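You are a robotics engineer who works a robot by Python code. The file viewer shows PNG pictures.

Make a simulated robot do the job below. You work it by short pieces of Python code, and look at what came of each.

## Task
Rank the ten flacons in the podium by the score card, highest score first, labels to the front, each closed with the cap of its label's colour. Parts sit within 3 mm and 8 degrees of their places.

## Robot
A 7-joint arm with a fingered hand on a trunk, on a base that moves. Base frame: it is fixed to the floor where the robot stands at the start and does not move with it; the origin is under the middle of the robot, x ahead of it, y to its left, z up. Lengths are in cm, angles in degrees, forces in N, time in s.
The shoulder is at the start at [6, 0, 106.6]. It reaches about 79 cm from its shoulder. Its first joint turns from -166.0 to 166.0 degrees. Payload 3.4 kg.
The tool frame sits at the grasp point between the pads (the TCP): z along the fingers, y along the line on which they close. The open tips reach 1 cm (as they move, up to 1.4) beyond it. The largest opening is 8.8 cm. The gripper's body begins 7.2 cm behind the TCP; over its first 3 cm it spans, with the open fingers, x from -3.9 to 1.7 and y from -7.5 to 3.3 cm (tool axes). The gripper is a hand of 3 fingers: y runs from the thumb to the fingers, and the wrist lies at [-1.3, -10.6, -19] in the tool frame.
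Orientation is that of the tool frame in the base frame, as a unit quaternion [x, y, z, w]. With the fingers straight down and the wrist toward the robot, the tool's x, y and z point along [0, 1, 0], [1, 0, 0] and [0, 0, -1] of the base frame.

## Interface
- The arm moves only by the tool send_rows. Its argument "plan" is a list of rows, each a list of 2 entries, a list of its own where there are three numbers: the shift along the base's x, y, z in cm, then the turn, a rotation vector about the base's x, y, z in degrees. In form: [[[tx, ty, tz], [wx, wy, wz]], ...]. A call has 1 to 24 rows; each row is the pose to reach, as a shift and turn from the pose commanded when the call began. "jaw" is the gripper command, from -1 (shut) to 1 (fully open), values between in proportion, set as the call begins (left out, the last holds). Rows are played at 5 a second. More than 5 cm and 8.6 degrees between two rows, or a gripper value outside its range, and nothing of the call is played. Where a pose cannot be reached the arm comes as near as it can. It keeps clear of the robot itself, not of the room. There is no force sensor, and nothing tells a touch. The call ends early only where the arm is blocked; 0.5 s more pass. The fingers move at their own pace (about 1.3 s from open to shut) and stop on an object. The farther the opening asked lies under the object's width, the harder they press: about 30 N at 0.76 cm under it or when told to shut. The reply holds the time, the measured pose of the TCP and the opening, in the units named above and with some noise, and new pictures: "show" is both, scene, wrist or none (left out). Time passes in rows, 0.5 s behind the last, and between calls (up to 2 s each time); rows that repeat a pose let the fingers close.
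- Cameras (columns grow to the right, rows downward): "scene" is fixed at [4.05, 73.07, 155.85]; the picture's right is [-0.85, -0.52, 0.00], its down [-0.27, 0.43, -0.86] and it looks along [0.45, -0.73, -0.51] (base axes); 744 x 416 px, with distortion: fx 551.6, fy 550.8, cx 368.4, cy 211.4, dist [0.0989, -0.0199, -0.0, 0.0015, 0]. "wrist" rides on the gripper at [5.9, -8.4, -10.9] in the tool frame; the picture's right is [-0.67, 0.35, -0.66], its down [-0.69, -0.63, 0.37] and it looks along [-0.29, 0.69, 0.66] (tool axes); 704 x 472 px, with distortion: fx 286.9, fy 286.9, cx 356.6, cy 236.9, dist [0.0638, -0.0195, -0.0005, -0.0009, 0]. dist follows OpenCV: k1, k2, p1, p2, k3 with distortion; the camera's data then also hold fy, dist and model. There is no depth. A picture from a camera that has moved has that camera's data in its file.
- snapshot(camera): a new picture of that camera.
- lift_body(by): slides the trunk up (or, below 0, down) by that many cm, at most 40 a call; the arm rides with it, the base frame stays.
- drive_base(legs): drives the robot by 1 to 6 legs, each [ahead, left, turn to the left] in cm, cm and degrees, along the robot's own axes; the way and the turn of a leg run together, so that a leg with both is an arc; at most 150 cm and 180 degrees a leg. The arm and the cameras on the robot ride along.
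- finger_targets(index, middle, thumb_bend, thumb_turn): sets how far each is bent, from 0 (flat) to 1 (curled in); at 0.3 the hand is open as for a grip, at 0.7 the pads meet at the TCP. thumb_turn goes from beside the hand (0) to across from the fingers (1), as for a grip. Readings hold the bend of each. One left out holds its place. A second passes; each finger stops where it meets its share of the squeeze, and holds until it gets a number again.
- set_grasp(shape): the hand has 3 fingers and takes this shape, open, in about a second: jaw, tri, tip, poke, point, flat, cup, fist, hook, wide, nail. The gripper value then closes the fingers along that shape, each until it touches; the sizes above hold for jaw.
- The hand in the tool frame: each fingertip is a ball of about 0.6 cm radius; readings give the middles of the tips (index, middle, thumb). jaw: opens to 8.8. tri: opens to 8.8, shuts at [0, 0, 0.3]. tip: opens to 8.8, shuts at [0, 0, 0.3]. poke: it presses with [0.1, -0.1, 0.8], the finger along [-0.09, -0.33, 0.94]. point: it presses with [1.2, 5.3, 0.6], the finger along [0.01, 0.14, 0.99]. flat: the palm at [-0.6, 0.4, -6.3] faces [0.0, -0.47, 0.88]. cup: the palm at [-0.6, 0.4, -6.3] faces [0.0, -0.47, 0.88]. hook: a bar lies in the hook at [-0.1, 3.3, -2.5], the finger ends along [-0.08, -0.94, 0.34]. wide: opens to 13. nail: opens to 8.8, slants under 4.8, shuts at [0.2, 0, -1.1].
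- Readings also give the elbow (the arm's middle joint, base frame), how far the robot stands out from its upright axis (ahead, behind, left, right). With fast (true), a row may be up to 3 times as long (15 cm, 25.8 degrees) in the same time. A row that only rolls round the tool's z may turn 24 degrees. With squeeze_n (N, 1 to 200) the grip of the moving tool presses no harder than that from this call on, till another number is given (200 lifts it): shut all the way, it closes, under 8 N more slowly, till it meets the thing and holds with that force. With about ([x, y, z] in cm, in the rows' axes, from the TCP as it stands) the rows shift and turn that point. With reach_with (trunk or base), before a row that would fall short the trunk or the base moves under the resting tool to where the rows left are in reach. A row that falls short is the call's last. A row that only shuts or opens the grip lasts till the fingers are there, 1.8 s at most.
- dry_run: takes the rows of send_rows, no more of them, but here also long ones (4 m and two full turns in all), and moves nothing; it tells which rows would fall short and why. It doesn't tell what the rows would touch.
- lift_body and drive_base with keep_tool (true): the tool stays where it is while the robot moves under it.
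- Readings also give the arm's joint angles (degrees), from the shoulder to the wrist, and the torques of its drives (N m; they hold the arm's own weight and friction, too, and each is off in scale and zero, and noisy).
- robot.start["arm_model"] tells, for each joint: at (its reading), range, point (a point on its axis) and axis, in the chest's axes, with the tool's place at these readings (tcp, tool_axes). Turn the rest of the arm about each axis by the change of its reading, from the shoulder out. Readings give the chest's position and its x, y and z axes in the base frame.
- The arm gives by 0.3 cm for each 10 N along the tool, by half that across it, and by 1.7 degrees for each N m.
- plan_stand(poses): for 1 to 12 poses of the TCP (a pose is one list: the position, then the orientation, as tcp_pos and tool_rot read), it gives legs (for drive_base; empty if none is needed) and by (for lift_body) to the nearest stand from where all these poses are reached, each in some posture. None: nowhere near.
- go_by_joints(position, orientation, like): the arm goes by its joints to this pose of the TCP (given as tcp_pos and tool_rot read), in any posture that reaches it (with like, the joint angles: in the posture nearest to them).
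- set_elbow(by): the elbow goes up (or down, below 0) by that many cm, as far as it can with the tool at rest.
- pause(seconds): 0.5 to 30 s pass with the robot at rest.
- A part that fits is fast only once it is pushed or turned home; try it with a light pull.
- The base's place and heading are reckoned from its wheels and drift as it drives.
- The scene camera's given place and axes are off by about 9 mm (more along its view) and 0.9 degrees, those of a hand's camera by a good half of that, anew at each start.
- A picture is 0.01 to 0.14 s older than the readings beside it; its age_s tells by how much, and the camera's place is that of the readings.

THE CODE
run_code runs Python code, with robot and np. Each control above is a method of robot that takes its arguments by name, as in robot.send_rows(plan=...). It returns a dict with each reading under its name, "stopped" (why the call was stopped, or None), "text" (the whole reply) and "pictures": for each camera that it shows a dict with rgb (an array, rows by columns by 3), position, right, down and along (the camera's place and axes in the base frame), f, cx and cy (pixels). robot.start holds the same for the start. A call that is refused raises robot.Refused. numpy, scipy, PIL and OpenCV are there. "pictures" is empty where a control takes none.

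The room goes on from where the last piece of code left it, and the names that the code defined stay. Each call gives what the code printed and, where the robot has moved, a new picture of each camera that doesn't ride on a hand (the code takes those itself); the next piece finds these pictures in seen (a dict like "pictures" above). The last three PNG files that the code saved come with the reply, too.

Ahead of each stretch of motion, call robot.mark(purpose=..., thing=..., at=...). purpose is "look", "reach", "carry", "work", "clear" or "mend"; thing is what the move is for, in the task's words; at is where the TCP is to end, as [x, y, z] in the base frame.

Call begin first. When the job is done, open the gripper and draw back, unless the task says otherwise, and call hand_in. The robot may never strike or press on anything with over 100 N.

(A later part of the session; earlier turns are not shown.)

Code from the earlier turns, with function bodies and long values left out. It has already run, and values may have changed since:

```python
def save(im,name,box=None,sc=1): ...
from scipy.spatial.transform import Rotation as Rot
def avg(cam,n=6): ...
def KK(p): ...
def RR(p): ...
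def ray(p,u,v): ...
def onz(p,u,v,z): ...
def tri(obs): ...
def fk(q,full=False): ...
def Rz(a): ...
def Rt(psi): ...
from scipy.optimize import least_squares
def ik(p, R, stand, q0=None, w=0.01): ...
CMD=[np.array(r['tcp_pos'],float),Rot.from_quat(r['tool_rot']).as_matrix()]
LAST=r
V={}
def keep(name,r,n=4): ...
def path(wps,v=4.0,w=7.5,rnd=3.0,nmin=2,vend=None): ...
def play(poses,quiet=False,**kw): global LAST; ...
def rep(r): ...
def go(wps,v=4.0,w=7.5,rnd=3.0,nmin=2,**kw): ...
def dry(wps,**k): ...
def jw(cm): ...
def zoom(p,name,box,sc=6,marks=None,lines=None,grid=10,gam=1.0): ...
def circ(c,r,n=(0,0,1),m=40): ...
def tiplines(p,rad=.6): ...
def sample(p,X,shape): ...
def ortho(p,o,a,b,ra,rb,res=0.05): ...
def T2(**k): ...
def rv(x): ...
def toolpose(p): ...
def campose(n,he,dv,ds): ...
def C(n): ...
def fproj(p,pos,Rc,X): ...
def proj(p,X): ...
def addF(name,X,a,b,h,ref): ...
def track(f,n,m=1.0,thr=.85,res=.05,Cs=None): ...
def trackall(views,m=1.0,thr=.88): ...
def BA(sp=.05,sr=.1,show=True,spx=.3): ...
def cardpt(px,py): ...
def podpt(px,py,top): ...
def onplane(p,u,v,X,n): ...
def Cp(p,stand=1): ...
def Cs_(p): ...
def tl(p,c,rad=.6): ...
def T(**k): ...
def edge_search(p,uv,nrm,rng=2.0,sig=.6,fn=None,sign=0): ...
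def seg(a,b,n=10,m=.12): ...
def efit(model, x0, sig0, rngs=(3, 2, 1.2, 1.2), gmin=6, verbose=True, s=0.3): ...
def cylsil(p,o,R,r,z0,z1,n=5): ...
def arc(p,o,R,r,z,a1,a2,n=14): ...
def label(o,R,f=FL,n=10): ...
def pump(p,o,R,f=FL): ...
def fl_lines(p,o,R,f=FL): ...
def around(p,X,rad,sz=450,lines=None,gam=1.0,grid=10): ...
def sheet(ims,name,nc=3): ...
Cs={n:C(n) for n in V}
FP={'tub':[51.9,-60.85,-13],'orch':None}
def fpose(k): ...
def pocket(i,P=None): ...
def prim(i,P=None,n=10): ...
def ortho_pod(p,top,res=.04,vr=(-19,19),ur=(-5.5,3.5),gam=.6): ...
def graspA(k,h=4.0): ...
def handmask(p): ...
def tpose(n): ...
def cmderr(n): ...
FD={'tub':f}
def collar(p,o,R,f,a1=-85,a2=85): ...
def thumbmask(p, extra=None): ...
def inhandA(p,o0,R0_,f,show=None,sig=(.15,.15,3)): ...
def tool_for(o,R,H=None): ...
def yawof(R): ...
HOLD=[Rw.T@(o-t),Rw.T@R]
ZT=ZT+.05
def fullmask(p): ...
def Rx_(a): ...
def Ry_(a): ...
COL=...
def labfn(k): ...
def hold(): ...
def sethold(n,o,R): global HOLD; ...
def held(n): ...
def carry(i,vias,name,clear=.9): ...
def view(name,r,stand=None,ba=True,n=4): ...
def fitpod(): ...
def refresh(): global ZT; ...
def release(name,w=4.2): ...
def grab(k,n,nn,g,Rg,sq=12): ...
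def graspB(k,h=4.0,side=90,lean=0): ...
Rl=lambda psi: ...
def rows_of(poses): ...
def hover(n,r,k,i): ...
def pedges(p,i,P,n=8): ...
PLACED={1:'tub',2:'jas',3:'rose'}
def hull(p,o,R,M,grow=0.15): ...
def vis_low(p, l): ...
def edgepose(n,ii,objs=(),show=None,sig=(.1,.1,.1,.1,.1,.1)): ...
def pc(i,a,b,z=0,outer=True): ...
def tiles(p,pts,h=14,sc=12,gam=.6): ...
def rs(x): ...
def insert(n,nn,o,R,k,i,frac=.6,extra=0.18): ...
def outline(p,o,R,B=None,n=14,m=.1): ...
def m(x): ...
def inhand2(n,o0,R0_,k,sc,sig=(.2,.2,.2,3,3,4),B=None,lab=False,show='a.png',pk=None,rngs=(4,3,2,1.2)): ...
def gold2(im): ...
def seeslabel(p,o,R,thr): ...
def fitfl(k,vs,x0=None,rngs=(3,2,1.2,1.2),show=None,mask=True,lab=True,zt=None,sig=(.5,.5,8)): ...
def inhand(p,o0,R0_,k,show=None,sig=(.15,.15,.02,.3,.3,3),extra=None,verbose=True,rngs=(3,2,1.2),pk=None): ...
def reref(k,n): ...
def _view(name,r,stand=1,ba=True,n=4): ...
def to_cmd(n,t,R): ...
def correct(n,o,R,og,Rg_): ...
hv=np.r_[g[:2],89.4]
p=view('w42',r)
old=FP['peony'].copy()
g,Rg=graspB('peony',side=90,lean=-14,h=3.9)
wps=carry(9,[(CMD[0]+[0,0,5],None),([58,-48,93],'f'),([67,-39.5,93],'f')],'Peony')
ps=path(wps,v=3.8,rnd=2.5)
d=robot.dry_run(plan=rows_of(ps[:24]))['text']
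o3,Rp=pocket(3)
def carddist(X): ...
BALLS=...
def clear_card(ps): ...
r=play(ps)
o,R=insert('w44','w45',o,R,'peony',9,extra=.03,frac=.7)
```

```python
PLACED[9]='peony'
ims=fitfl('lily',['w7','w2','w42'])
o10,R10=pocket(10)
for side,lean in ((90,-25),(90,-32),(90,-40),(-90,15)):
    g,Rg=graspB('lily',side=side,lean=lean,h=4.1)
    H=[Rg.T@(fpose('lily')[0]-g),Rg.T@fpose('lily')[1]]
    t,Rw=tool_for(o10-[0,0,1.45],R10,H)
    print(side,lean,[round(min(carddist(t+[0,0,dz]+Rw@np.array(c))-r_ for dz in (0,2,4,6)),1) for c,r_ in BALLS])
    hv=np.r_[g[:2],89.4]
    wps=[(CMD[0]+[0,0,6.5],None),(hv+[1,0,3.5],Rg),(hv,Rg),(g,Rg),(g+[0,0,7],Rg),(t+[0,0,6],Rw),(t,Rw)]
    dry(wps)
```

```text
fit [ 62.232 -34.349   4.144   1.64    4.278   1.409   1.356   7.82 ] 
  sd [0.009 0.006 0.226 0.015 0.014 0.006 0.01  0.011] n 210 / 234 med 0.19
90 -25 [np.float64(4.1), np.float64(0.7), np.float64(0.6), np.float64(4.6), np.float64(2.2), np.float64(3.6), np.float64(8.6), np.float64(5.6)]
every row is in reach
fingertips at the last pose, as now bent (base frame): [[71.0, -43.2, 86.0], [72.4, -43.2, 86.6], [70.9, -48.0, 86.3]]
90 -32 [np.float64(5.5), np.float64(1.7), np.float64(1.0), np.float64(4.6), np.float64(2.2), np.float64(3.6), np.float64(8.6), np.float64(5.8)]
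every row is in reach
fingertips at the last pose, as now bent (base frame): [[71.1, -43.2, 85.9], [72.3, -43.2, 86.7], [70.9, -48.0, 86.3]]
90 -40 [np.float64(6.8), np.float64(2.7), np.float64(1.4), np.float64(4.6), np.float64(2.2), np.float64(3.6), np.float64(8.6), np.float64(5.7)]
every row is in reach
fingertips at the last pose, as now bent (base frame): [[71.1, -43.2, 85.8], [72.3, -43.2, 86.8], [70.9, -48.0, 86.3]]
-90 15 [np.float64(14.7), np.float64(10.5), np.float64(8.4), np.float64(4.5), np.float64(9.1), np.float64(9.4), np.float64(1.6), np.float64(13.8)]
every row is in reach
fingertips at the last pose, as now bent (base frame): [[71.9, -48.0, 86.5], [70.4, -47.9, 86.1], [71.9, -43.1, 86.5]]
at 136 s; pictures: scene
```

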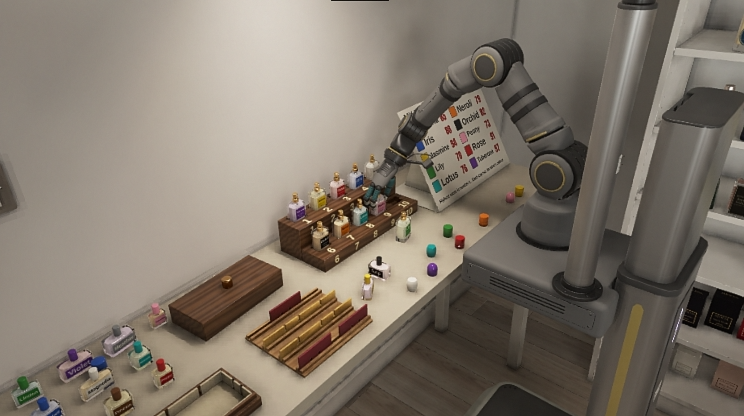

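```python
g,Rg=graspB('lily',side=90,lean=-40,h=4.1)
hv=np.r_[g[:2],89.2]
wps=[(CMD[0]+[0,0,6.5],None),(hv+[1,0,3.5],Rg),(hv+[0,0,1.5],Rg),(hv,Rg)]
ps=path(wps,v=4,w=7,rnd=2); d=robot.dry_run(plan=rows_of(ps[:24]+[(g,Rg)]))['text'];print(len(ps),d,clear_card(ps))
assert d.startswith('every row')
release('Peony flacon',5.3)
robot.mark(purpose='reach',thing='Lily flacon',at=g.round(1).tolist())
r=play(ps)
p=view('w46',r); print(cmderr('w46'))
_=zoom(p,'b.png',(0,0,704,472),2,lines=fl_lines(p,*fpose('lily'),FD['lily'])+tl(V['w46'],p),grid=0)
```

```text
9 every row is in reach
fingertips at the last pose, as now bent (base frame): [[61.5, -32.1, 83.7], [62.6, -31.9, 84.7], [62.2, -36.9, 84.2]] 4.052394906377214
t 141.1 tcp [61.94, -34.31, 89.23] err [0.047 0.034 0.03 ] rerr [-0.269  0.073  0.273] w 5.25 q [85.7, 54.4, 78.2, 141.0, -6.6, 12.7, -130.1] 
   tips [[0.5, 3.17, 0.39], [-0.87, 3.14, 0.3], [-0.03, -3.21, 0.19]] tq [-0.46, -5.76, 4.03, -2.16, 0.14, -0.1, 0.05] chestz 106.63
he [ 0.224 -0.282 -1.009  0.383 -0.115  0.375] +- [0.021 0.019 0.064 0.039 0.038 0.034] stand {0: array([-0.089, -0.162,  0.179]), 2: array([-0.065, -0.032, -0.012])} cost 93.84640112212837
tips [[1.9, 0.2], [-1.5, -0.8], [-1.8, 0.8], [0.2, -0.1], [0.1, 0.7], [3.1, -1.0]]
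w46 5 [-0.015  0.073 -0.016  0.04   0.014  0.001]
ZT 80.061 pod 81.053 -31.862 -7.44
(array([-0.152, -0.007,  0.169]), array([-0.309,  0.153,  0.213]))
at 141 s; pictures: scene, b.png
```

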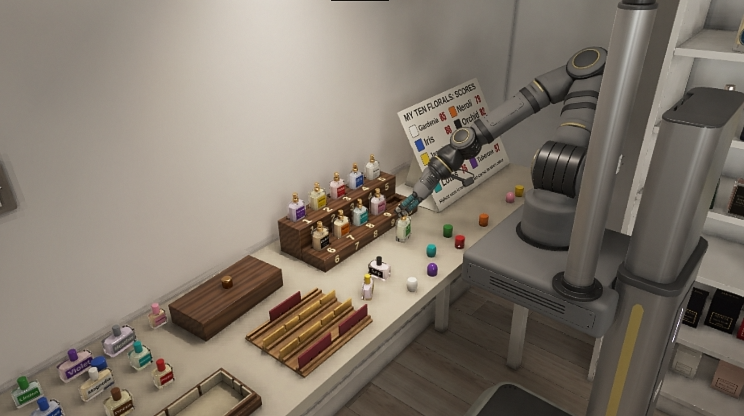

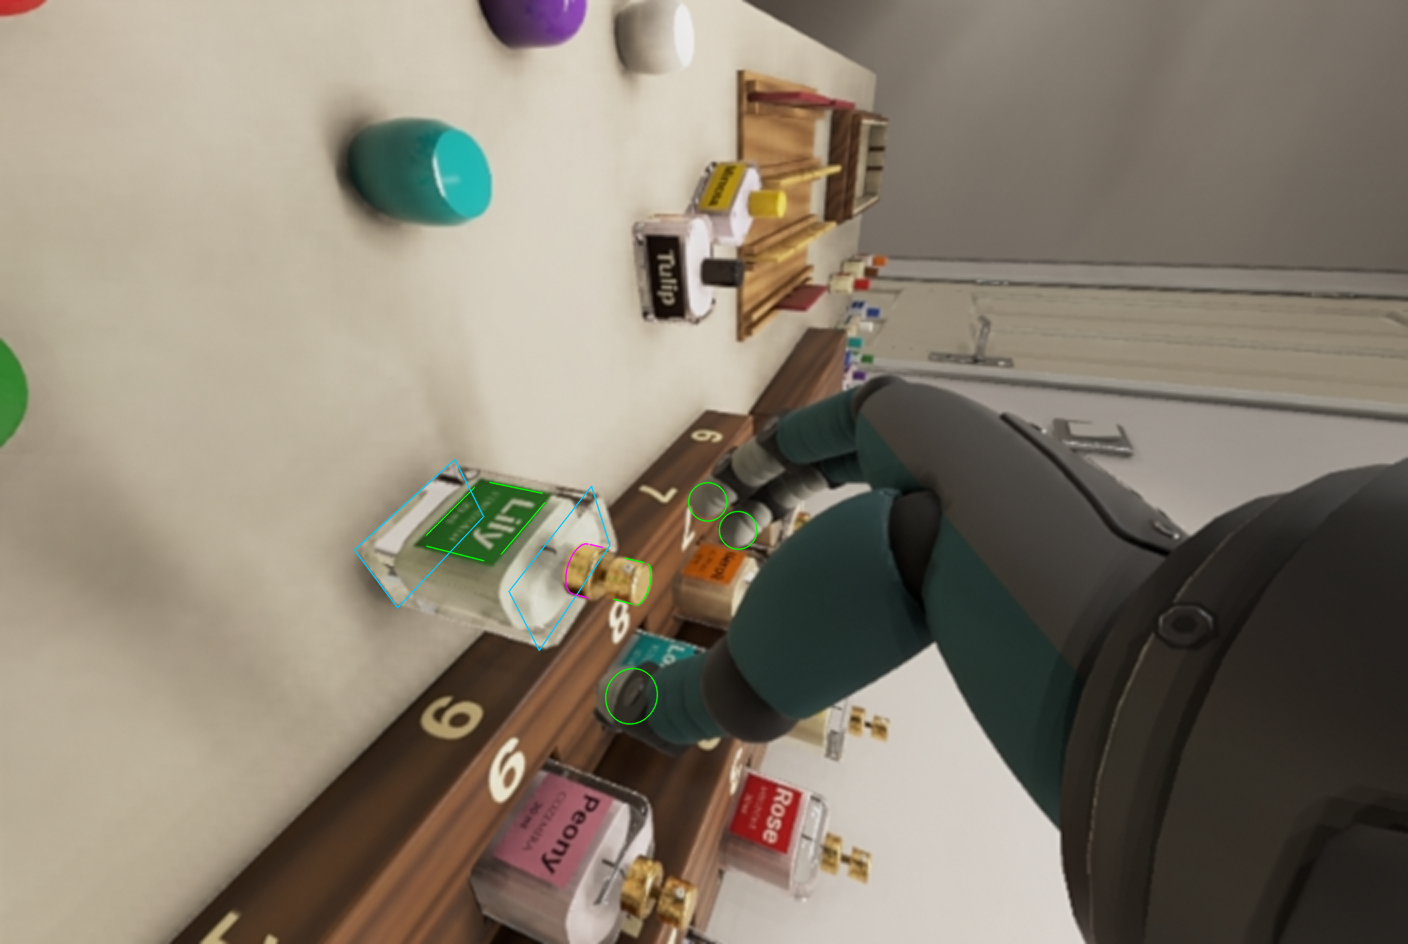

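```python
old=FP['lily'].copy()
ims=fitfl('lily',['w46','w7','w42']); assert np.linalg.norm(FP['lily'][:2]-old[:2])<.3
g,Rg=graspB('lily',side=90,lean=-40,h=4.0)
grab('lily','w46','w47',g,Rg,sq=14)
assert 3.4<LAST['width']<4.2
wps=carry(10,[(CMD[0]+[0,0,4],None),(CMD[0]+[2,-5,7],'f')],'Lily')
ps=path(wps,v=3,rnd=2); d=robot.dry_run(plan=rows_of(ps[:24]))['text'];print(len(ps),d)
print('card clearance',clear_card(ps+[(ps[-1][0]-[0,0,2.3],ps[-1][1])]))
for P_,R_ in ps: print(((P_+R_@HOLD[0]-pocket(10)[0])@Rp).round(1))
```

```text
fit [ 62.227 -34.353   4.816   1.599   4.264   1.434   1.336   7.844] 
  sd [0.007 0.005 0.178 0.01  0.009 0.005 0.008 0.007] n 213 / 234 med 0.17
t 144.3 tcp [61.89, -34.23, 84.06] err [-0.085  0.045  0.121] rerr [-0.064 -0.156  0.165] w 3.61 q [78.9, 62.3, 65.9, 138.7, -12.6, 7.2, -134.9] 
   tips [[0.51, 2.24, 0.3], [-0.89, 2.44, 0.28], [-0.02, -2.5, 0.19]] tq [-0.09, -6.37, 4.52, -0.9, 0.09, -0.13, 0.02] chestz 106.63
he [ 0.221 -0.281 -1.018  0.382 -0.114  0.374] +- [0.02  0.019 0.06  0.039 0.038 0.034] stand {0: array([-0.09 , -0.164,  0.18 ]), 2: array([-0.066, -0.033, -0.012])} cost 94.50322497466533
tips [[1.8, 0.2], [-1.6, -0.7], [-2.0, 0.8], [0.1, -0.1], [-0.1, 0.8], [3.0, -0.9]]
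w47 2 [-0.017  0.045 -0.012  0.008  0.009  0.014]
ZT 80.071 pod 81.055 -31.864 -7.44
(array([-0.049, -0.089,  0.119]), array([-0.294, -0.193,  0.07 ]))
fit [-0.041 -0.139  0.017 -0.117  0.082  0.204] 
  sd [0.022 0.021 0.014 0.168 0.187 0.211] n 95 / 144 med 0.1
HOLD [ 2.382 -0.144  3.185] [31.464 31.714 85.737]
9 every row is in reach
fingertips at the last pose, as now bent (base frame): [[71.4, -43.0, 87.8], [72.4, -43.0, 88.7], [71.0, -47.8, 88.2]]
card clearance 1.4360486987865437
[-10.6   9.8  -2.2]
[-10.3   9.3   0.3]
[-9.2  7.4  1.9]
[-7.9  5.3  3. ]
[-5.9  3.4  3.3]
[-3.7  1.6  3.2]
[-1.5  0.3  2.7]
[-0.1  0.1  1.6]
[0.  0.1 0.7]
at 144 s; pictures: scene, a.png
```

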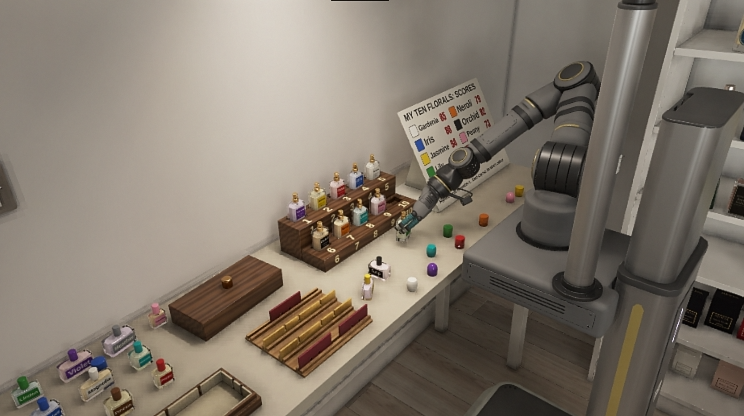

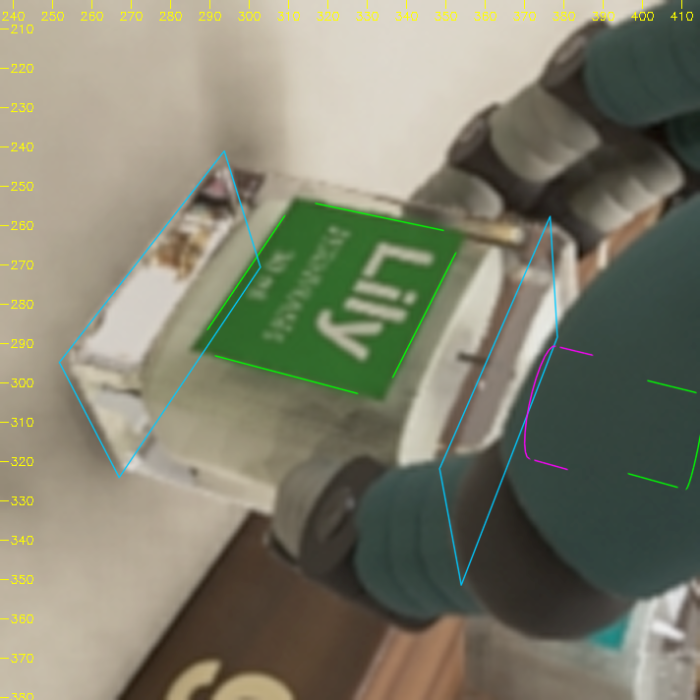

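```python
r=play(ps)
def hover(n,r,k,i,sig=(.1,.1,.025,1,1,2)):
    p=view(n,r); print(cmderr(n)); sc=Cs_(avg('scene',6)); oi,Ri=pocket(i)
    o,R=inhand(p,*held(n),k,'a.png',sig=sig,extra=[sc],pk=i); sethold(n,o,R)
    print('offset in pocket frame',(o-oi)@Ri,np.degrees(Rot.from_matrix(Ri.T@R).as_rotvec())); return o,R
o,R=hover('w48',r,'lily',10)
save(Cs['w48']['rgb'],'b.png',None,2)
```

```text
t 146.7 tcp [71.23, -45.25, 88.39] err [-0.014 -0.024  0.12 ] rerr [-0.063  0.285  0.138] w 3.58 q [77.9, 59.9, 68.5, 116.9, -7.1, 19.4, -129.3] 
   tips [[0.41, 2.46, 0.35], [-0.91, 2.47, 0.34], [-0.02, -2.5, 0.19]] tq [0.41, -7.83, 5.73, -1.94, 0.23, -0.27, 0.03] chestz 106.57
he [ 0.224 -0.282 -1.055  0.391 -0.119  0.372] +- [0.02  0.018 0.054 0.039 0.038 0.033] stand {0: array([-0.094, -0.17 ,  0.186]), 2: array([-0.066, -0.03 , -0.014])} cost 97.67654109516576
tips [[1.5, 0.4], [-1.9, -0.6], [-2.3, 1.0], [-0.3, 0.1], [-0.4, 0.8], [2.6, -1.0]]
w48 9 [-0.031 -0.02  -0.086 -0.005 -0.013 -0.079]
ZT 80.107 pod 81.049 -31.861 -7.43
(array([-0.153, -0.203,  0.166]), array([-0.137,  0.335,  0.128]))
fit [ 0.083  0.07  -0.016  0.915 -0.012  0.649] 
  sd [0.019 0.012 0.011 0.186 0.222 0.184] n 126 / 176 med 0.1
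HOLD [2.341 0.    3.239] [30.661 32.628 85.409]
offset in pocket frame [-0.04   0.017  0.813] [0.728 0.419 0.77 ]
at 147 s; pictures: scene, a.png, b.png
```

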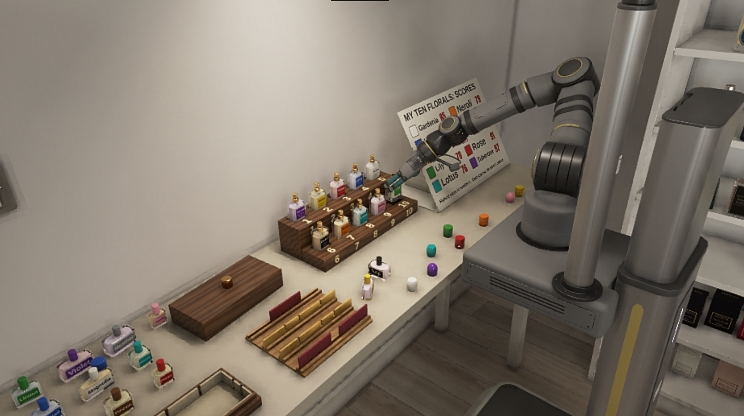

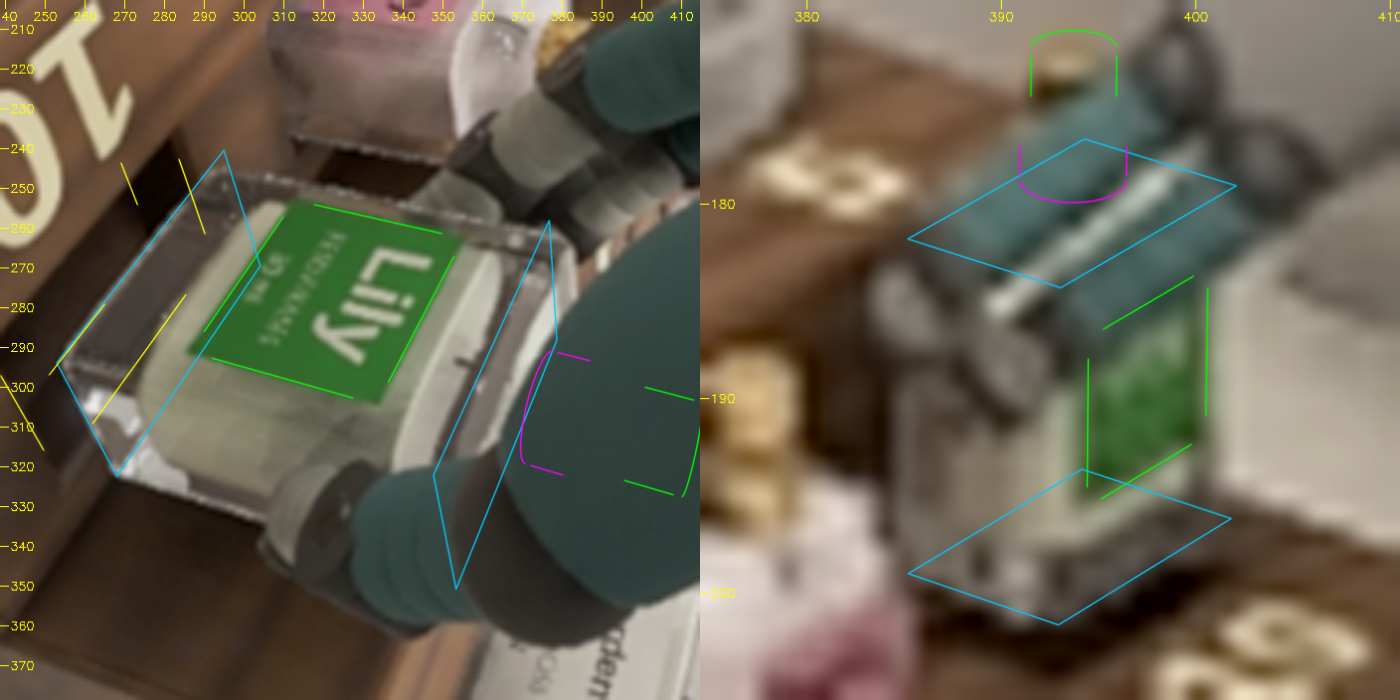

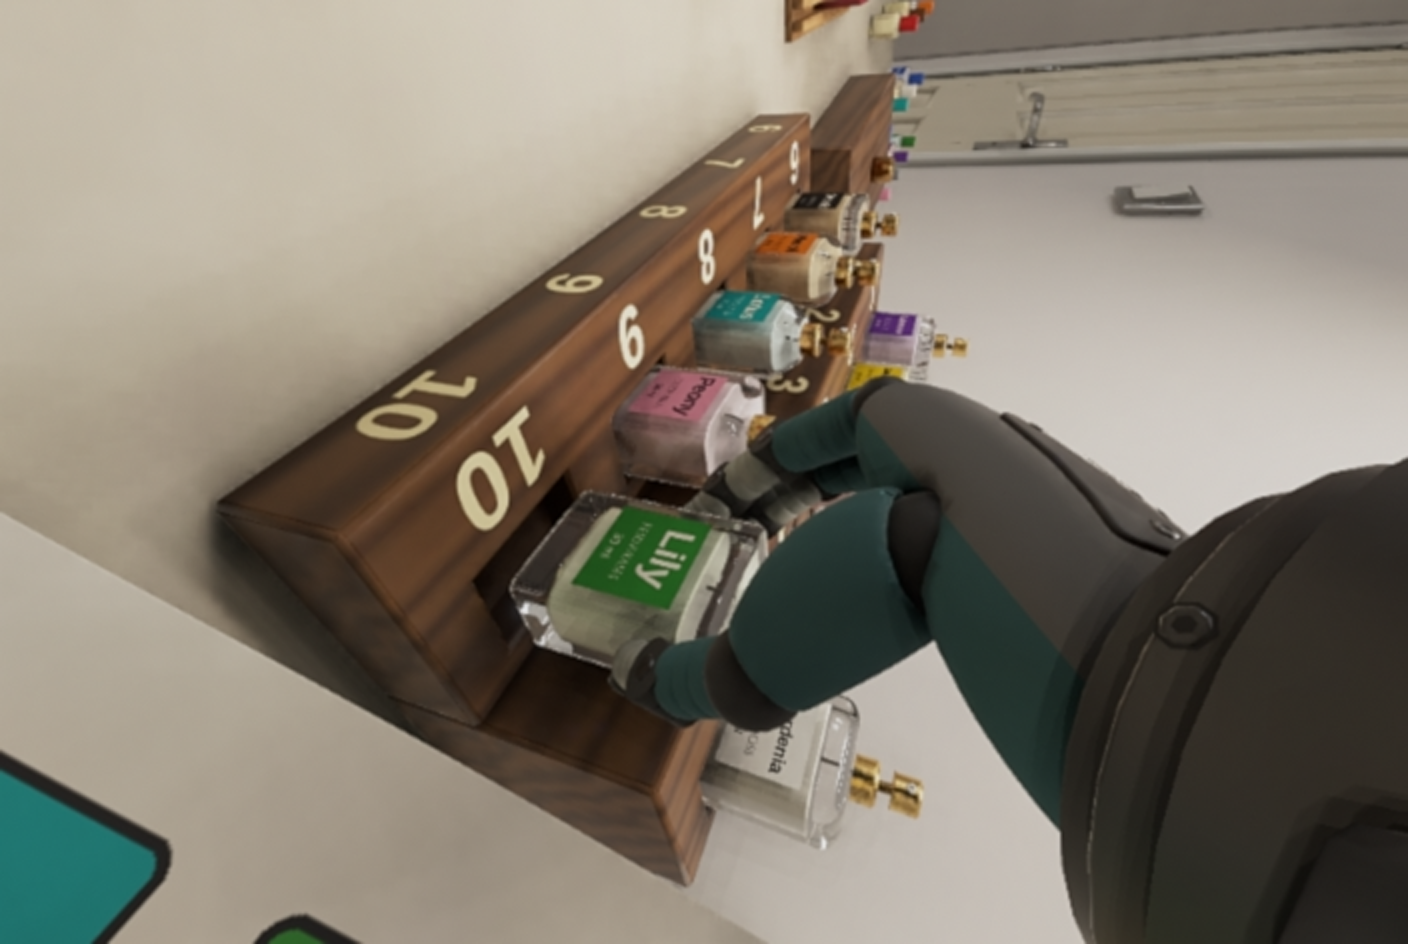

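```python
o,R=insert('w48','w49',o,R,'lily',10,extra=.03,frac=.6)
save(Cs['w49']['rgb'],'b.png',None,2)
```

```text
offset [-0.04   0.017  0.813]
t 148.0 tcp [71.1, -45.3, 86.25] err [-0.103 -0.011  0.331] rerr [ 0.226 -0.014  0.14 ] w 3.58 q [76.6, 62.6, 65.8, 117.2, -8.7, 16.0, -130.5] 
   tips [[0.41, 2.46, 0.35], [-0.91, 2.47, 0.34], [-0.02, -2.5, 0.19]] tq [-0.08, -7.15, 3.92, -1.3, 0.0, -0.07, 0.0] chestz 106.58
he [ 0.225 -0.283 -1.057  0.392 -0.121  0.368] +- [0.02  0.018 0.05  0.038 0.038 0.033] stand {0: array([-0.09 , -0.171,  0.183]), 2: array([-0.069, -0.031, -0.012])} cost 98.37400335747311
tips [[1.5, 0.4], [-1.9, -0.5], [-2.3, 1.0], [-0.3, 0.1], [-0.4, 0.8], [2.6, -1.0]]
w49 8 [ 0.003 -0.024 -0.03  -0.053 -0.003  0.007]
ZT 80.111 pod 81.045 -31.858 -7.43
(array([-0.145, -0.085,  0.331]), array([ 0.134,  0.054, -0.013]))
fit [-0.036 -0.013  0.046 -0.23   0.091 -0.066] 
  sd [0.02  0.012 0.012 0.188 0.234 0.191] n 126 / 176 med 0.11
offset in pocket frame [-0.09   0.007 -1.328] [ 0.256  0.114 -0.133]
at 148 s; pictures: scene, a.png, b.png
```

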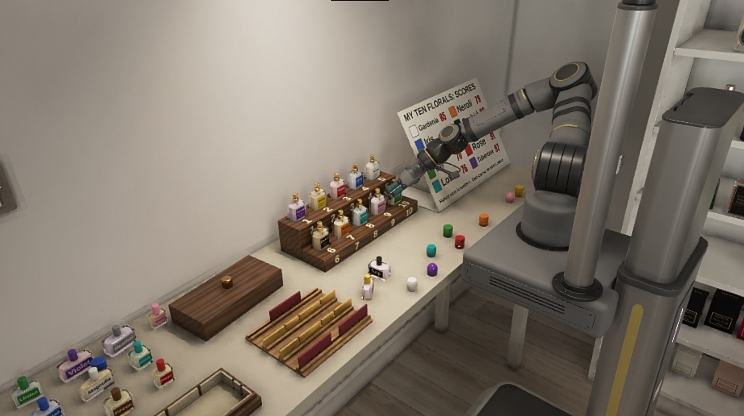

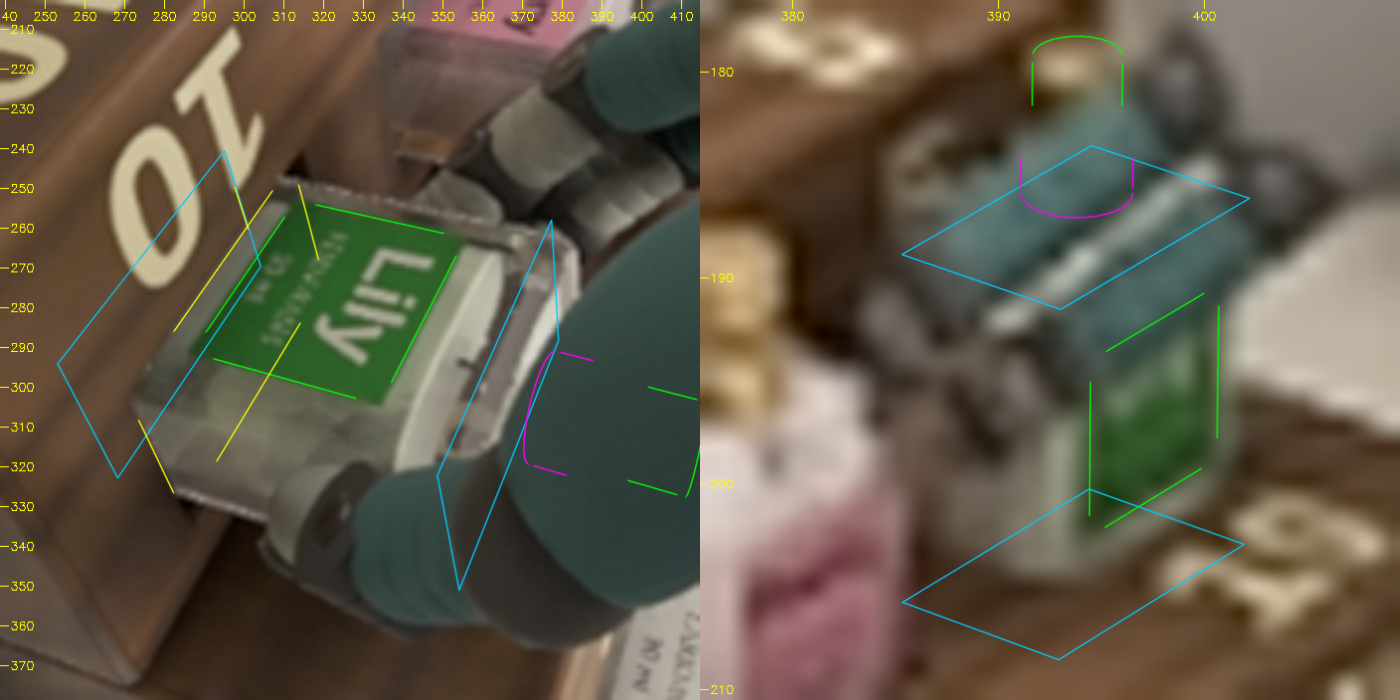

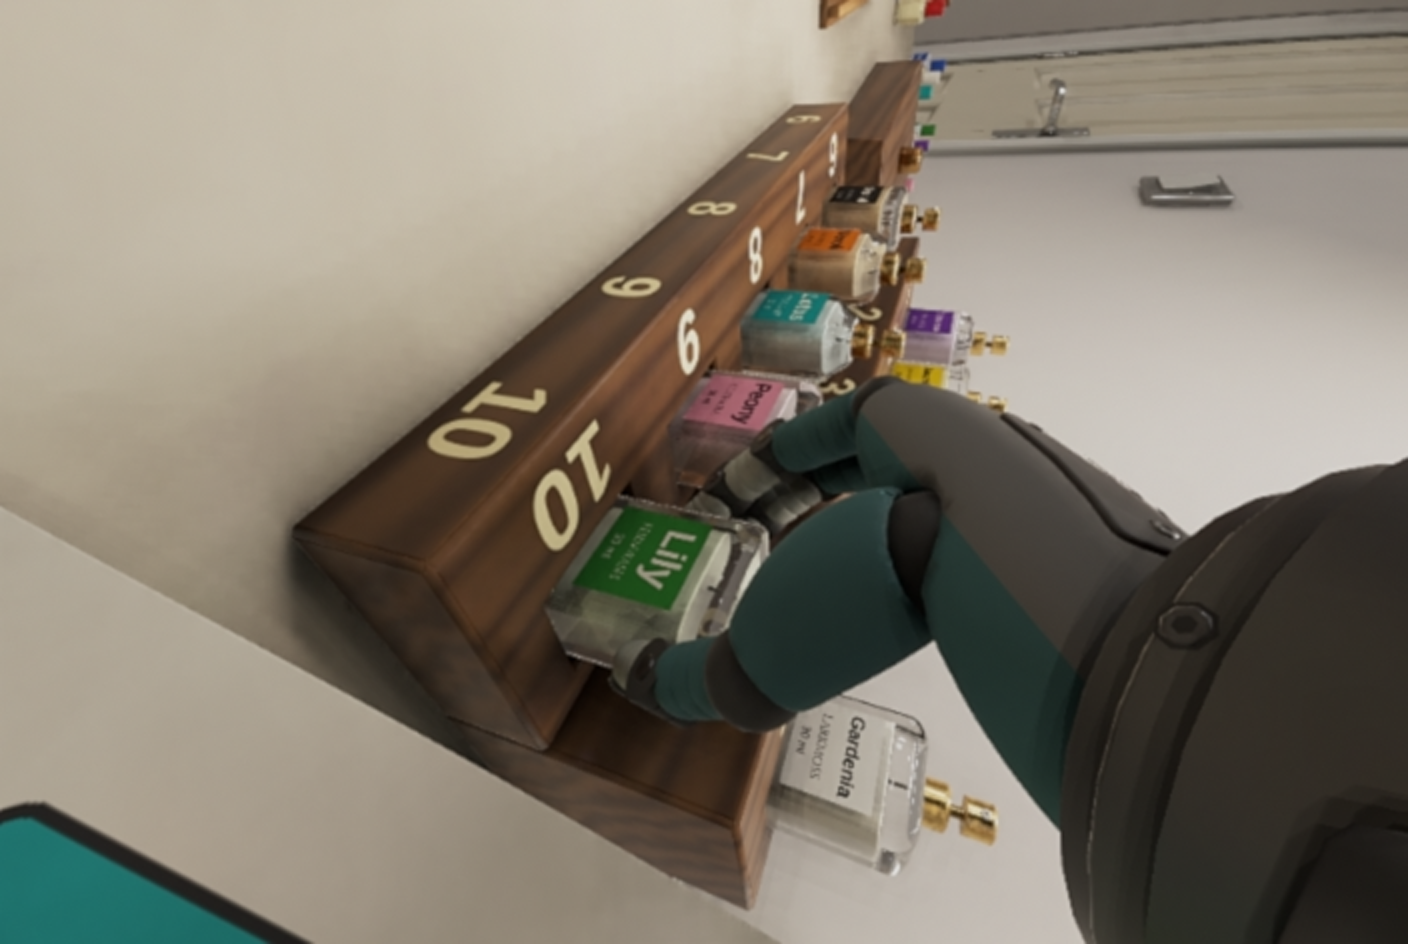

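```python
PLACED[10]='lily'
cu={'white':(412,284),'purple':(432.5,269.5),'teal':(431,250.5),'red':(459.7,242),'green':(447.8,230.5),'orange':(483.7,220),'pink':(510.2,197.5),'yellow':(519.3,191),'black':(538,180),'blue':(99.5,366)}
CP={k:onz(Cs['s'],*u,ZT+1.4)[:2] for k,u in cu.items()}
for k in CP: print(k,CP[k],((np.r_[CP[k],0]-o3)@Rp)[:2])
CV={'white':['w34','w46','w30','w42'],'purple':['w34','w30','w42','w2'],'teal':['w46','w11','w30','w2'],'red':['w30','w42','w3','w2'],'green':['w30','w42','w3','w11'],'orange':['w30','w42','w3','w38'],'pink':['w38','w23','w2','w6'],'yellow':['w38','w3','w15','w1'],'black':['w3','w2','w1','s'],'blue':['w19','w32','s','w20']}
ks=list(CV)
sheet([around(Cs[n],np.r_[CP[k],ZT+1.4],2.6,340,gam=.8,grid=0) for k in ks[:5] for n in CV[k]],'a.png',4)
sheet([around(Cs[n],np.r_[CP[k],ZT+1.4],2.6,340,gam=.8,grid=0) for k in ks[5:] for n in CV[k]],'b.png',4)
```

```text
white [ 49.852 -16.1  ] [-32.976  11.591]
purple [ 48.401 -23.502] [-33.455   4.063]
teal [ 52.284 -30.584] [-28.687  -2.456]
red [ 47.85  -37.739] [-32.156 -10.125]
green [ 52.765 -41.345] [-26.815 -13.063]
orange [ 46.851 -51.138] [-31.409 -23.54 ]
pink [ 45.231 -67.058] [-30.952 -39.536]
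yellow [ 44.366 -72.289] [-31.132 -44.835]
black [ 41.977 -82.12 ] [-32.226 -54.893]
blue [87.941 35.055] [-1.839 67.251]
at 148 s; pictures: a.png, b.png
```

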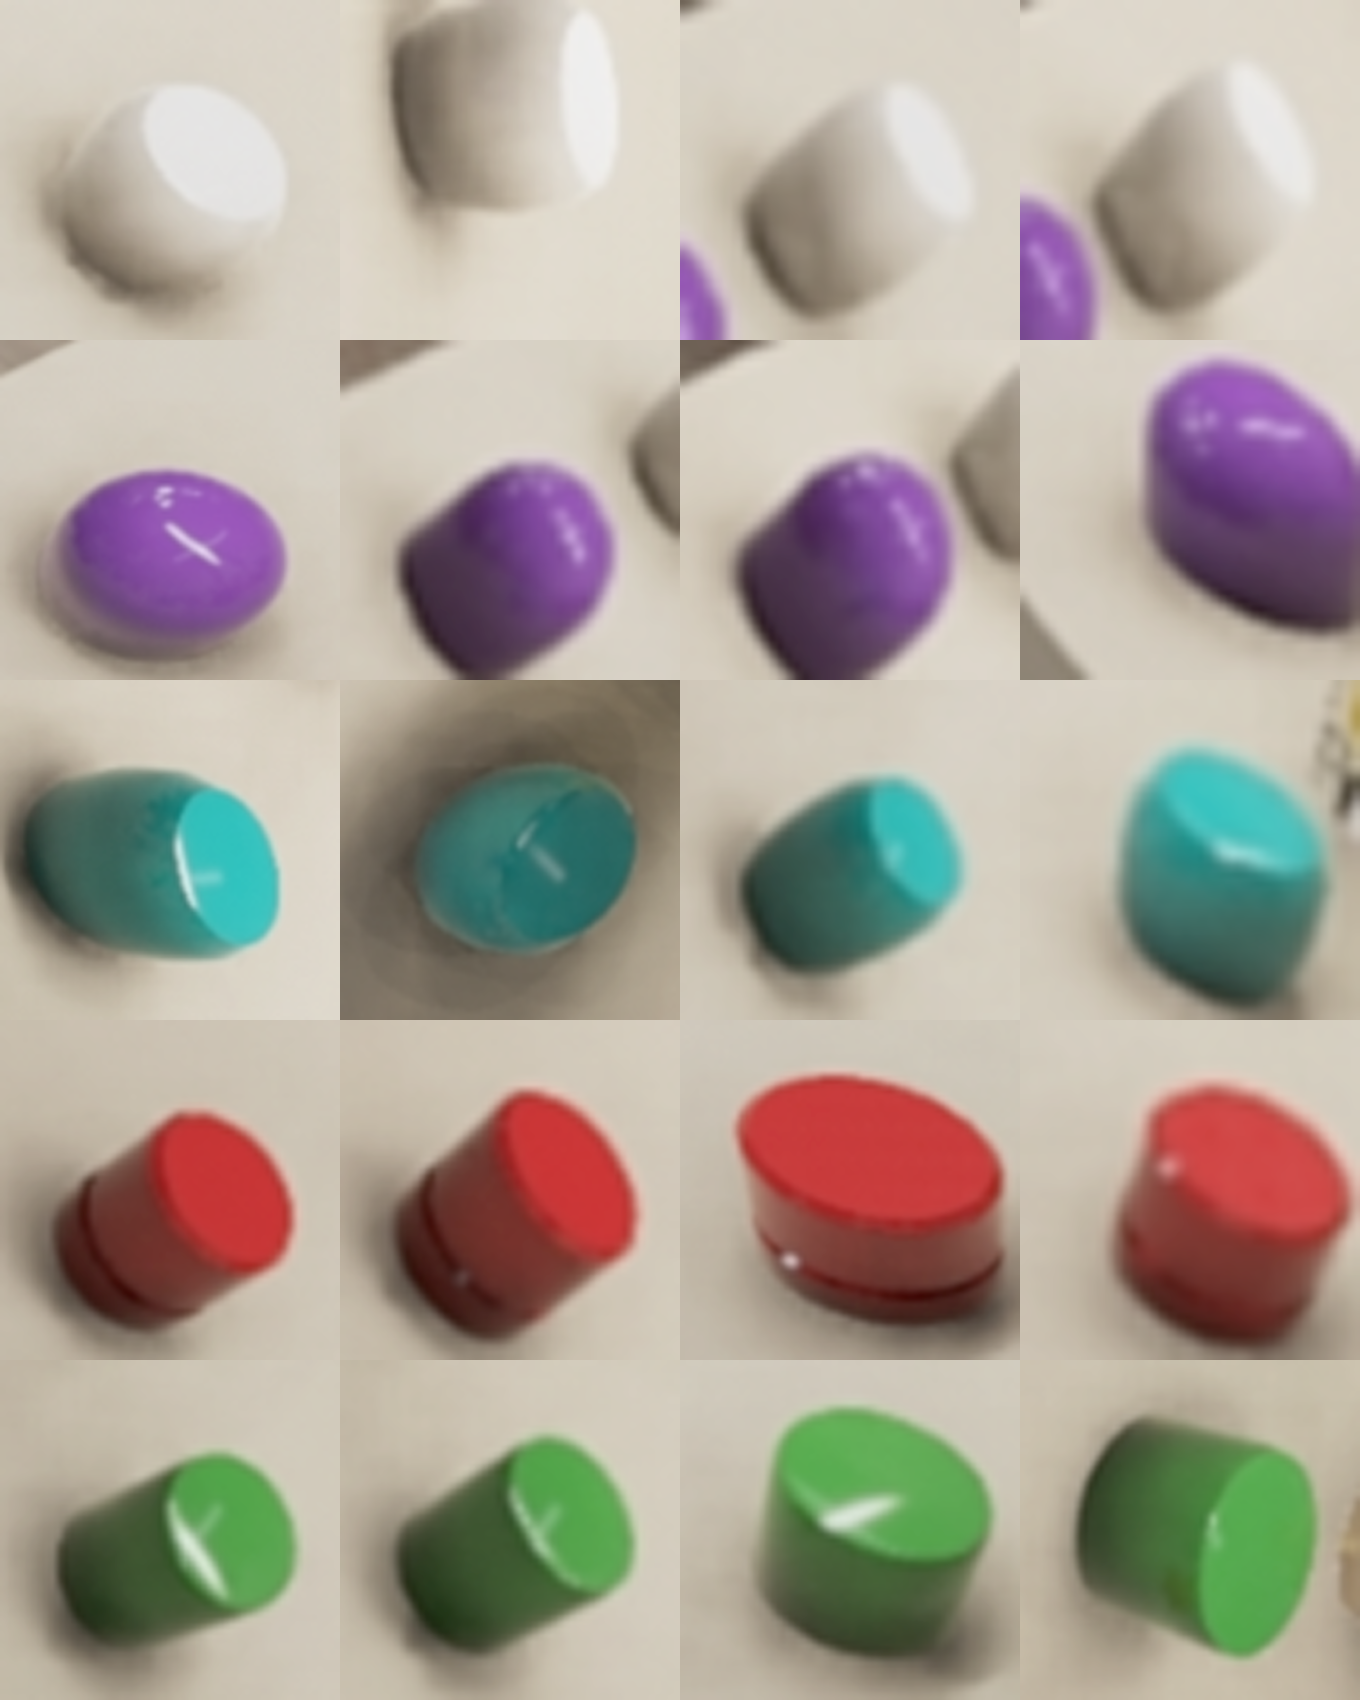

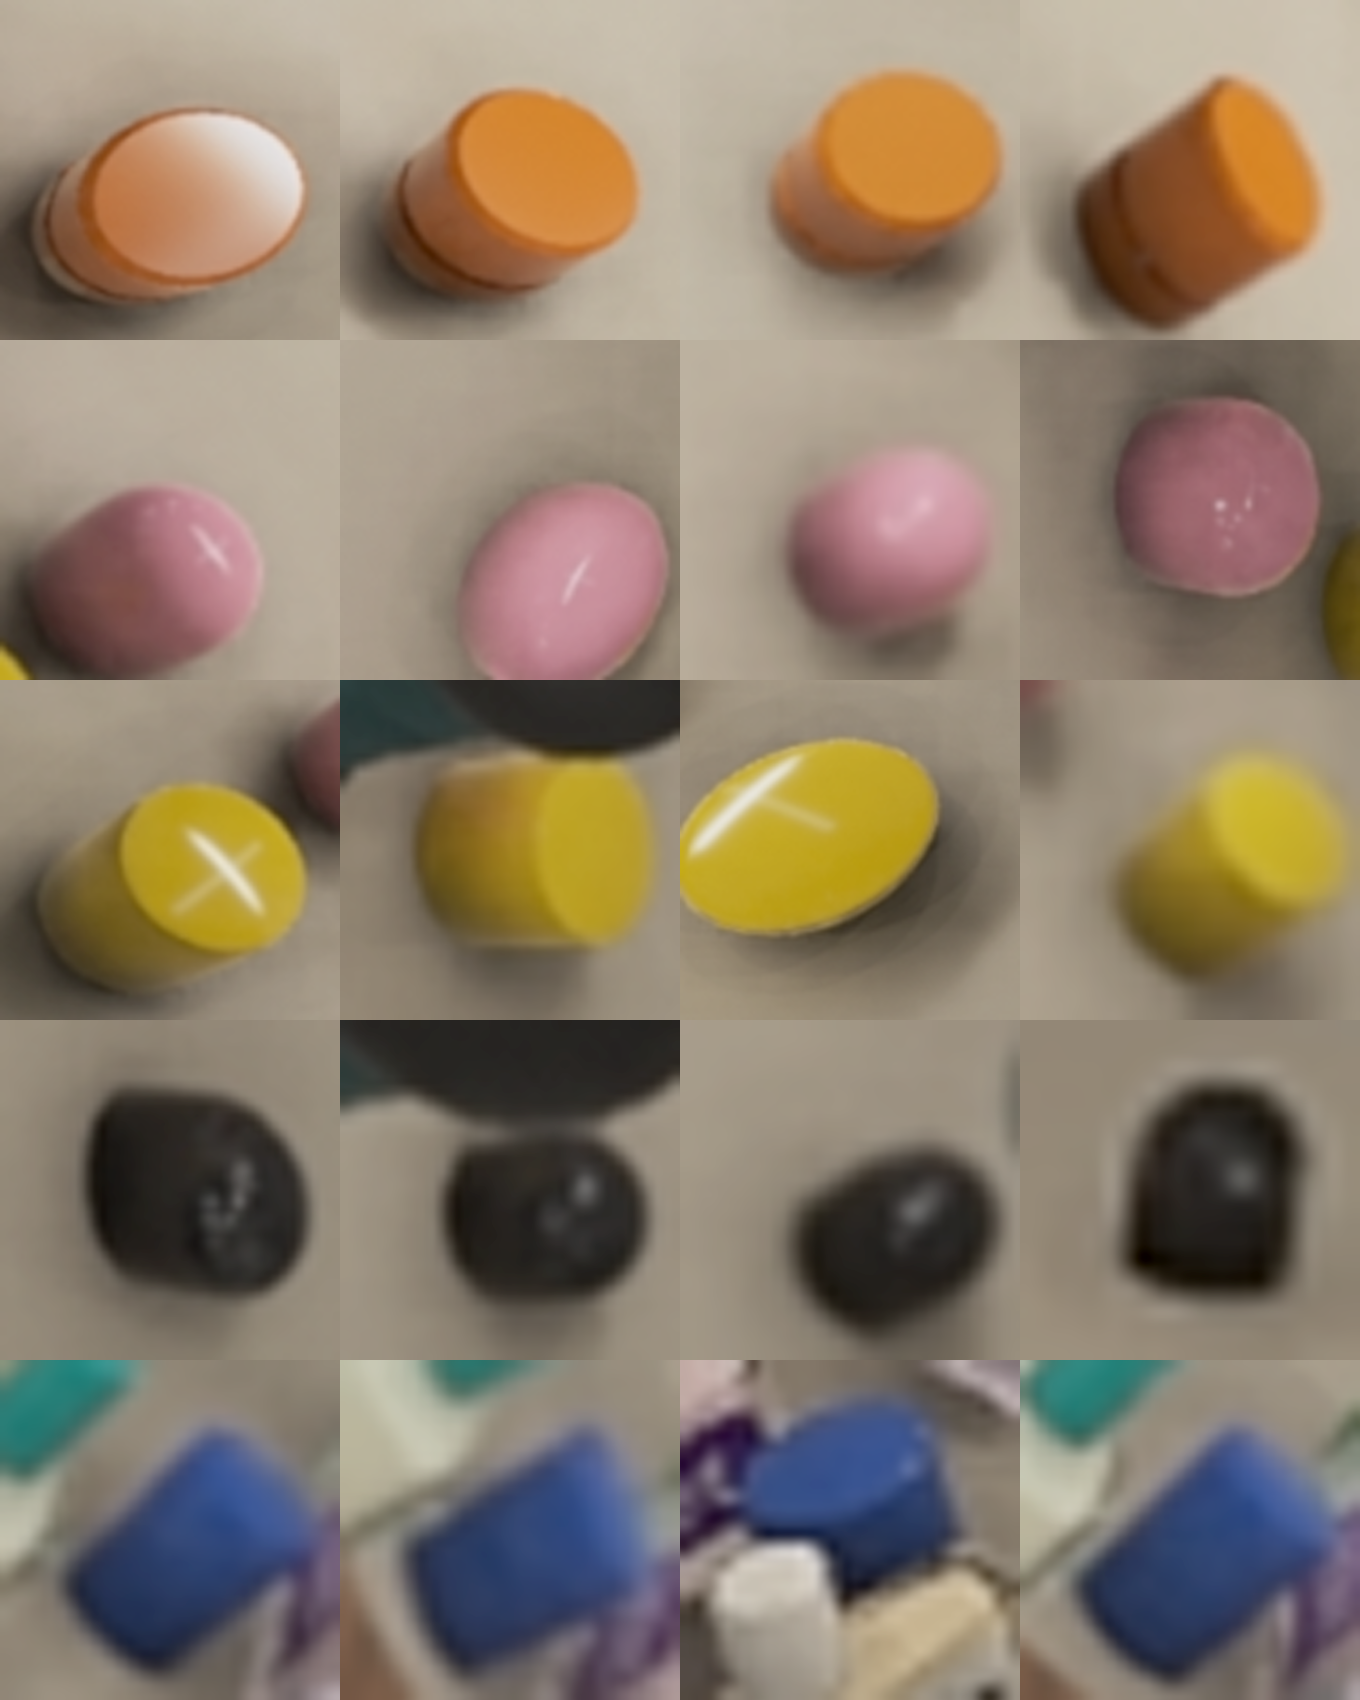

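```python
from scipy.spatial import ConvexHull
ZF=np.array([0,.25,.5,.7,.85,.96,1.])
SH={'cyl':[1.2,1.2,1.2,1.2,1.2,1.2,1.1],'barrel':[1.08,1.22,1.27,1.23,1.15,1.06,.98],'dome':[1.25,1.25,1.25,1.2,1.0,.65,.3],'taper':[1.1,1.15,1.2,1.25,1.29,1.31,1.25]}
CSH={'white':'barrel','purple':'dome','teal':'barrel','red':'cyl','green':'cyl','orange':'cyl','pink':'dome','yellow':'taper','black':'dome','blue':'cyl'}
CCOL={'purple':COL['tub'],'yellow':COL['jas'],'red':COL['rose'],'blue':COL['iris'],'orange':COL['ner'],'teal':COL['lotus'],'pink':COL['peony'],'green':COL['lily']}
def capfn(k):
    if k not in CCOL: return None
    c=np.array(CCOL[k],float);c-=c.mean();c/=np.linalg.norm(c)
    return lambda im:(im@c)/(im.mean(2)+40)*130
TH=np.radians(np.arange(0,360,3));NT=np.c_[np.cos(TH),np.sin(TH)]
AA=np.linspace(0,2*np.pi,48,endpoint=False)
def cappts(o,R,rad,H):
    return (np.stack([rad[:,None]*np.cos(AA),rad[:,None]*np.sin(AA),np.repeat((ZF*H)[:,None],48,1)],2).reshape(-1,3))@R.T+o
def hullpoly(p,X,n=60):
    u=proj(p,X);v=u[ConvexHull(u).vertices];v=np.vstack([v,v[:1]]);s=np.r_[0,np.cumsum(np.linalg.norm(np.diff(v,axis=0),axis=1))]
    t=np.linspace(0,s[-1],n,endpoint=False);q=np.c_[np.interp(t,s,v[:,0]),np.interp(t,s,v[:,1])]
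    tn=np.roll(q,-1,0)-np.roll(q,1,0);tn/=np.linalg.norm(tn,axis=1)[:,None];nr=np.c_[tn[:,1],-tn[:,0]]
    if ((q-q.mean(0))*nr).sum()<0: nr=-nr
    return q,nr
def hfit(model,ps,x0,sig,fn=None,rngs=(4,2.5,1.5,1.2),prior=None,verbose=True,gmin=4,extra=None):
    x=np.array(x0,float);x0=x.copy();sig=np.array(sig,float)
    for rng in rngs:
        tg=[]
        for p in ps:
            q,nr=hullpoly(p,model(x),p.get('nh',60)); off,g=edge_search(p,q,nr,rng*min(1,max(.4,np.ptp(q,axis=0).min()/25)),fn=fn,sign=-1 if fn else 0); ok=g>gmin
            if p.get('mask') is not None:
                ii=np.clip(np.round(q).astype(int),0,np.array(p['mask'].shape[::-1])-1); ok&=~p['mask'][ii[:,1],ii[:,0]]
            tg.append((q+nr*off[:,None])[ok])
        def f(x,raw=False):
            X=model(x);e=np.concatenate([((t@NT.T)-(proj(p,X)@NT.T).max(0)).max(1) if len(t) else [] for p,t in zip(ps,tg)])
            if raw: return e
            e=e/.35;return np.r_[np.sign(e)*np.sqrt(2*np.log1p(e*e/2)),(x-x0)/sig,prior(x) if prior else []]
        r_=least_squares(f,x,x_scale=sig,diff_step=None,max_nfev=30);x=r_.x
    e=f(x,True)
    if verbose: print('hfit',x,'sd',np.sqrt(np.diag(np.linalg.inv(r_.jac.T@r_.jac)))[:6],'n',len(e),'med %.2f'%np.median(np.abs(e)))
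    return x,tg
CAP={}
def masked(n,fn=None):
    p=dict(Cs[n]) if isinstance(n,str) else dict(n)
    if 'tips' in p and p['rgb'].shape[1]==704: p['mask']=(fn or fullmask)(p)
    return p
def capline(p,o,R,k):
    q,_=hullpoly(p,cappts(o,R,CAP[k]['rad'],CAP[k]['H']),80); return np.vstack([q,q[:1]])
def fitcap(k,vs,shape=True,rngs=(6,4,2.5,1.5,1.2)):
    c=CAP.setdefault(k,dict(rad=np.array(SH[CSH[k]]),H=2.9)); ps=[masked(n) for n in vs]; r0=np.array(SH[CSH[k]])
    x,_=hfit(lambda x:cappts(np.r_[x,ZT],np.eye(3),c['rad'],c['H']),ps,CP[k],[.7,.7],capfn(k),rngs[:3] if shape else rngs,verbose=not shape);CP[k]=x
    if shape:
        x,_=hfit(lambda x:cappts(np.r_[x[:2],ZT],np.eye(3),x[3:],x[2]),ps,np.r_[CP[k],c['H'],c['rad']],[.5,.5,.2]+[.12]*7,capfn(k),(3,2,1.2),prior=lambda x:np.diff(x[3:]-r0,2)/np.array([.01,.01,.02,.03,.06]))
        CP[k]=x[:2];c['H']=x[2];c['rad']=x[3:]
    return [around(p,np.r_[CP[k],ZT+1.4],2.6,340,[capline(p,np.r_[CP[k],ZT],np.eye(3),k)],gam=.8,grid=0) for p in ps]
CV['black']=['w3','w2','w1','s'];CV['blue']=['w19','w32','w20','w33']
ims=[]
for k in ks:
    CP[k]=CP[k]+[0.05,-.3 if k!='blue' else -.6]; print(k); ims+=fitcap(k,CV[k])
sheet(ims[:20],'a.png',4);sheet(ims[20:],'b.png',4)
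```

```text
white
hfit [ 50.016 -16.337   2.68    0.987   1.126   1.187   1.172   1.129   1.053   1.009] sd [0.004 0.016 0.012 0.009 0.006 0.006] n 201 med 0.21
purple
hfit [ 48.815 -24.046   2.63    1.039   1.079   1.12    1.108   0.905   0.572   0.251] sd [0.003 0.008 0.026 0.006 0.007 0.005] n 209 med 0.27
teal
hfit [ 52.399 -30.831   2.644   0.99    1.132   1.183   1.145   1.06    0.978   0.821] sd [0.003 0.004 0.016 0.004 0.004 0.005] n 190 med 0.31
red
hfit [ 48.091 -38.105   2.713   1.094   1.112   1.13    1.145   1.155   1.154   1.055] sd [0.005 0.007 0.019 0.005 0.011 0.014] n 222 med 0.32
green
hfit [ 52.904 -41.47    2.731   1.105   1.115   1.125   1.135   1.141   1.145   1.016] sd [0.004 0.004 0.009 0.004 0.013 0.022] n 217 med 0.22
orange
hfit [ 47.127 -51.457   2.642   1.122   1.142   1.161   1.179   1.192   1.192   1.03 ] sd [0.004 0.005 0.017 0.005 0.01  0.014] n 193 med 0.31
pink
hfit [ 45.635 -67.862   2.625   1.229   1.208   1.185   1.105   0.9     0.559   0.234] sd [0.003 0.004 0.03  0.004 0.006 0.005] n 189 med 0.29
yellow
hfit [ 44.701 -72.634   2.553   1.159   1.177   1.197   1.217   1.23    1.212   1.2  ] sd [0.004 0.005 0.019 0.007 0.011 0.014] n 173 med 0.29
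black
hfit [ 42.295 -82.964   2.674   1.164   1.162   1.16    1.11    0.918   0.596   0.28 ] sd [0.007 0.012 0.033 0.008 0.008 0.008] n 198 med 0.08
blue
hfit [88.099 34.865  2.582  0.928  0.972  1.014  1.053  1.082  1.098  1.023] sd [0.017 0.039 0.021 0.011 0.015 0.023] n 209 med 0.19
at 148 s; pictures: a.png, b.png
```

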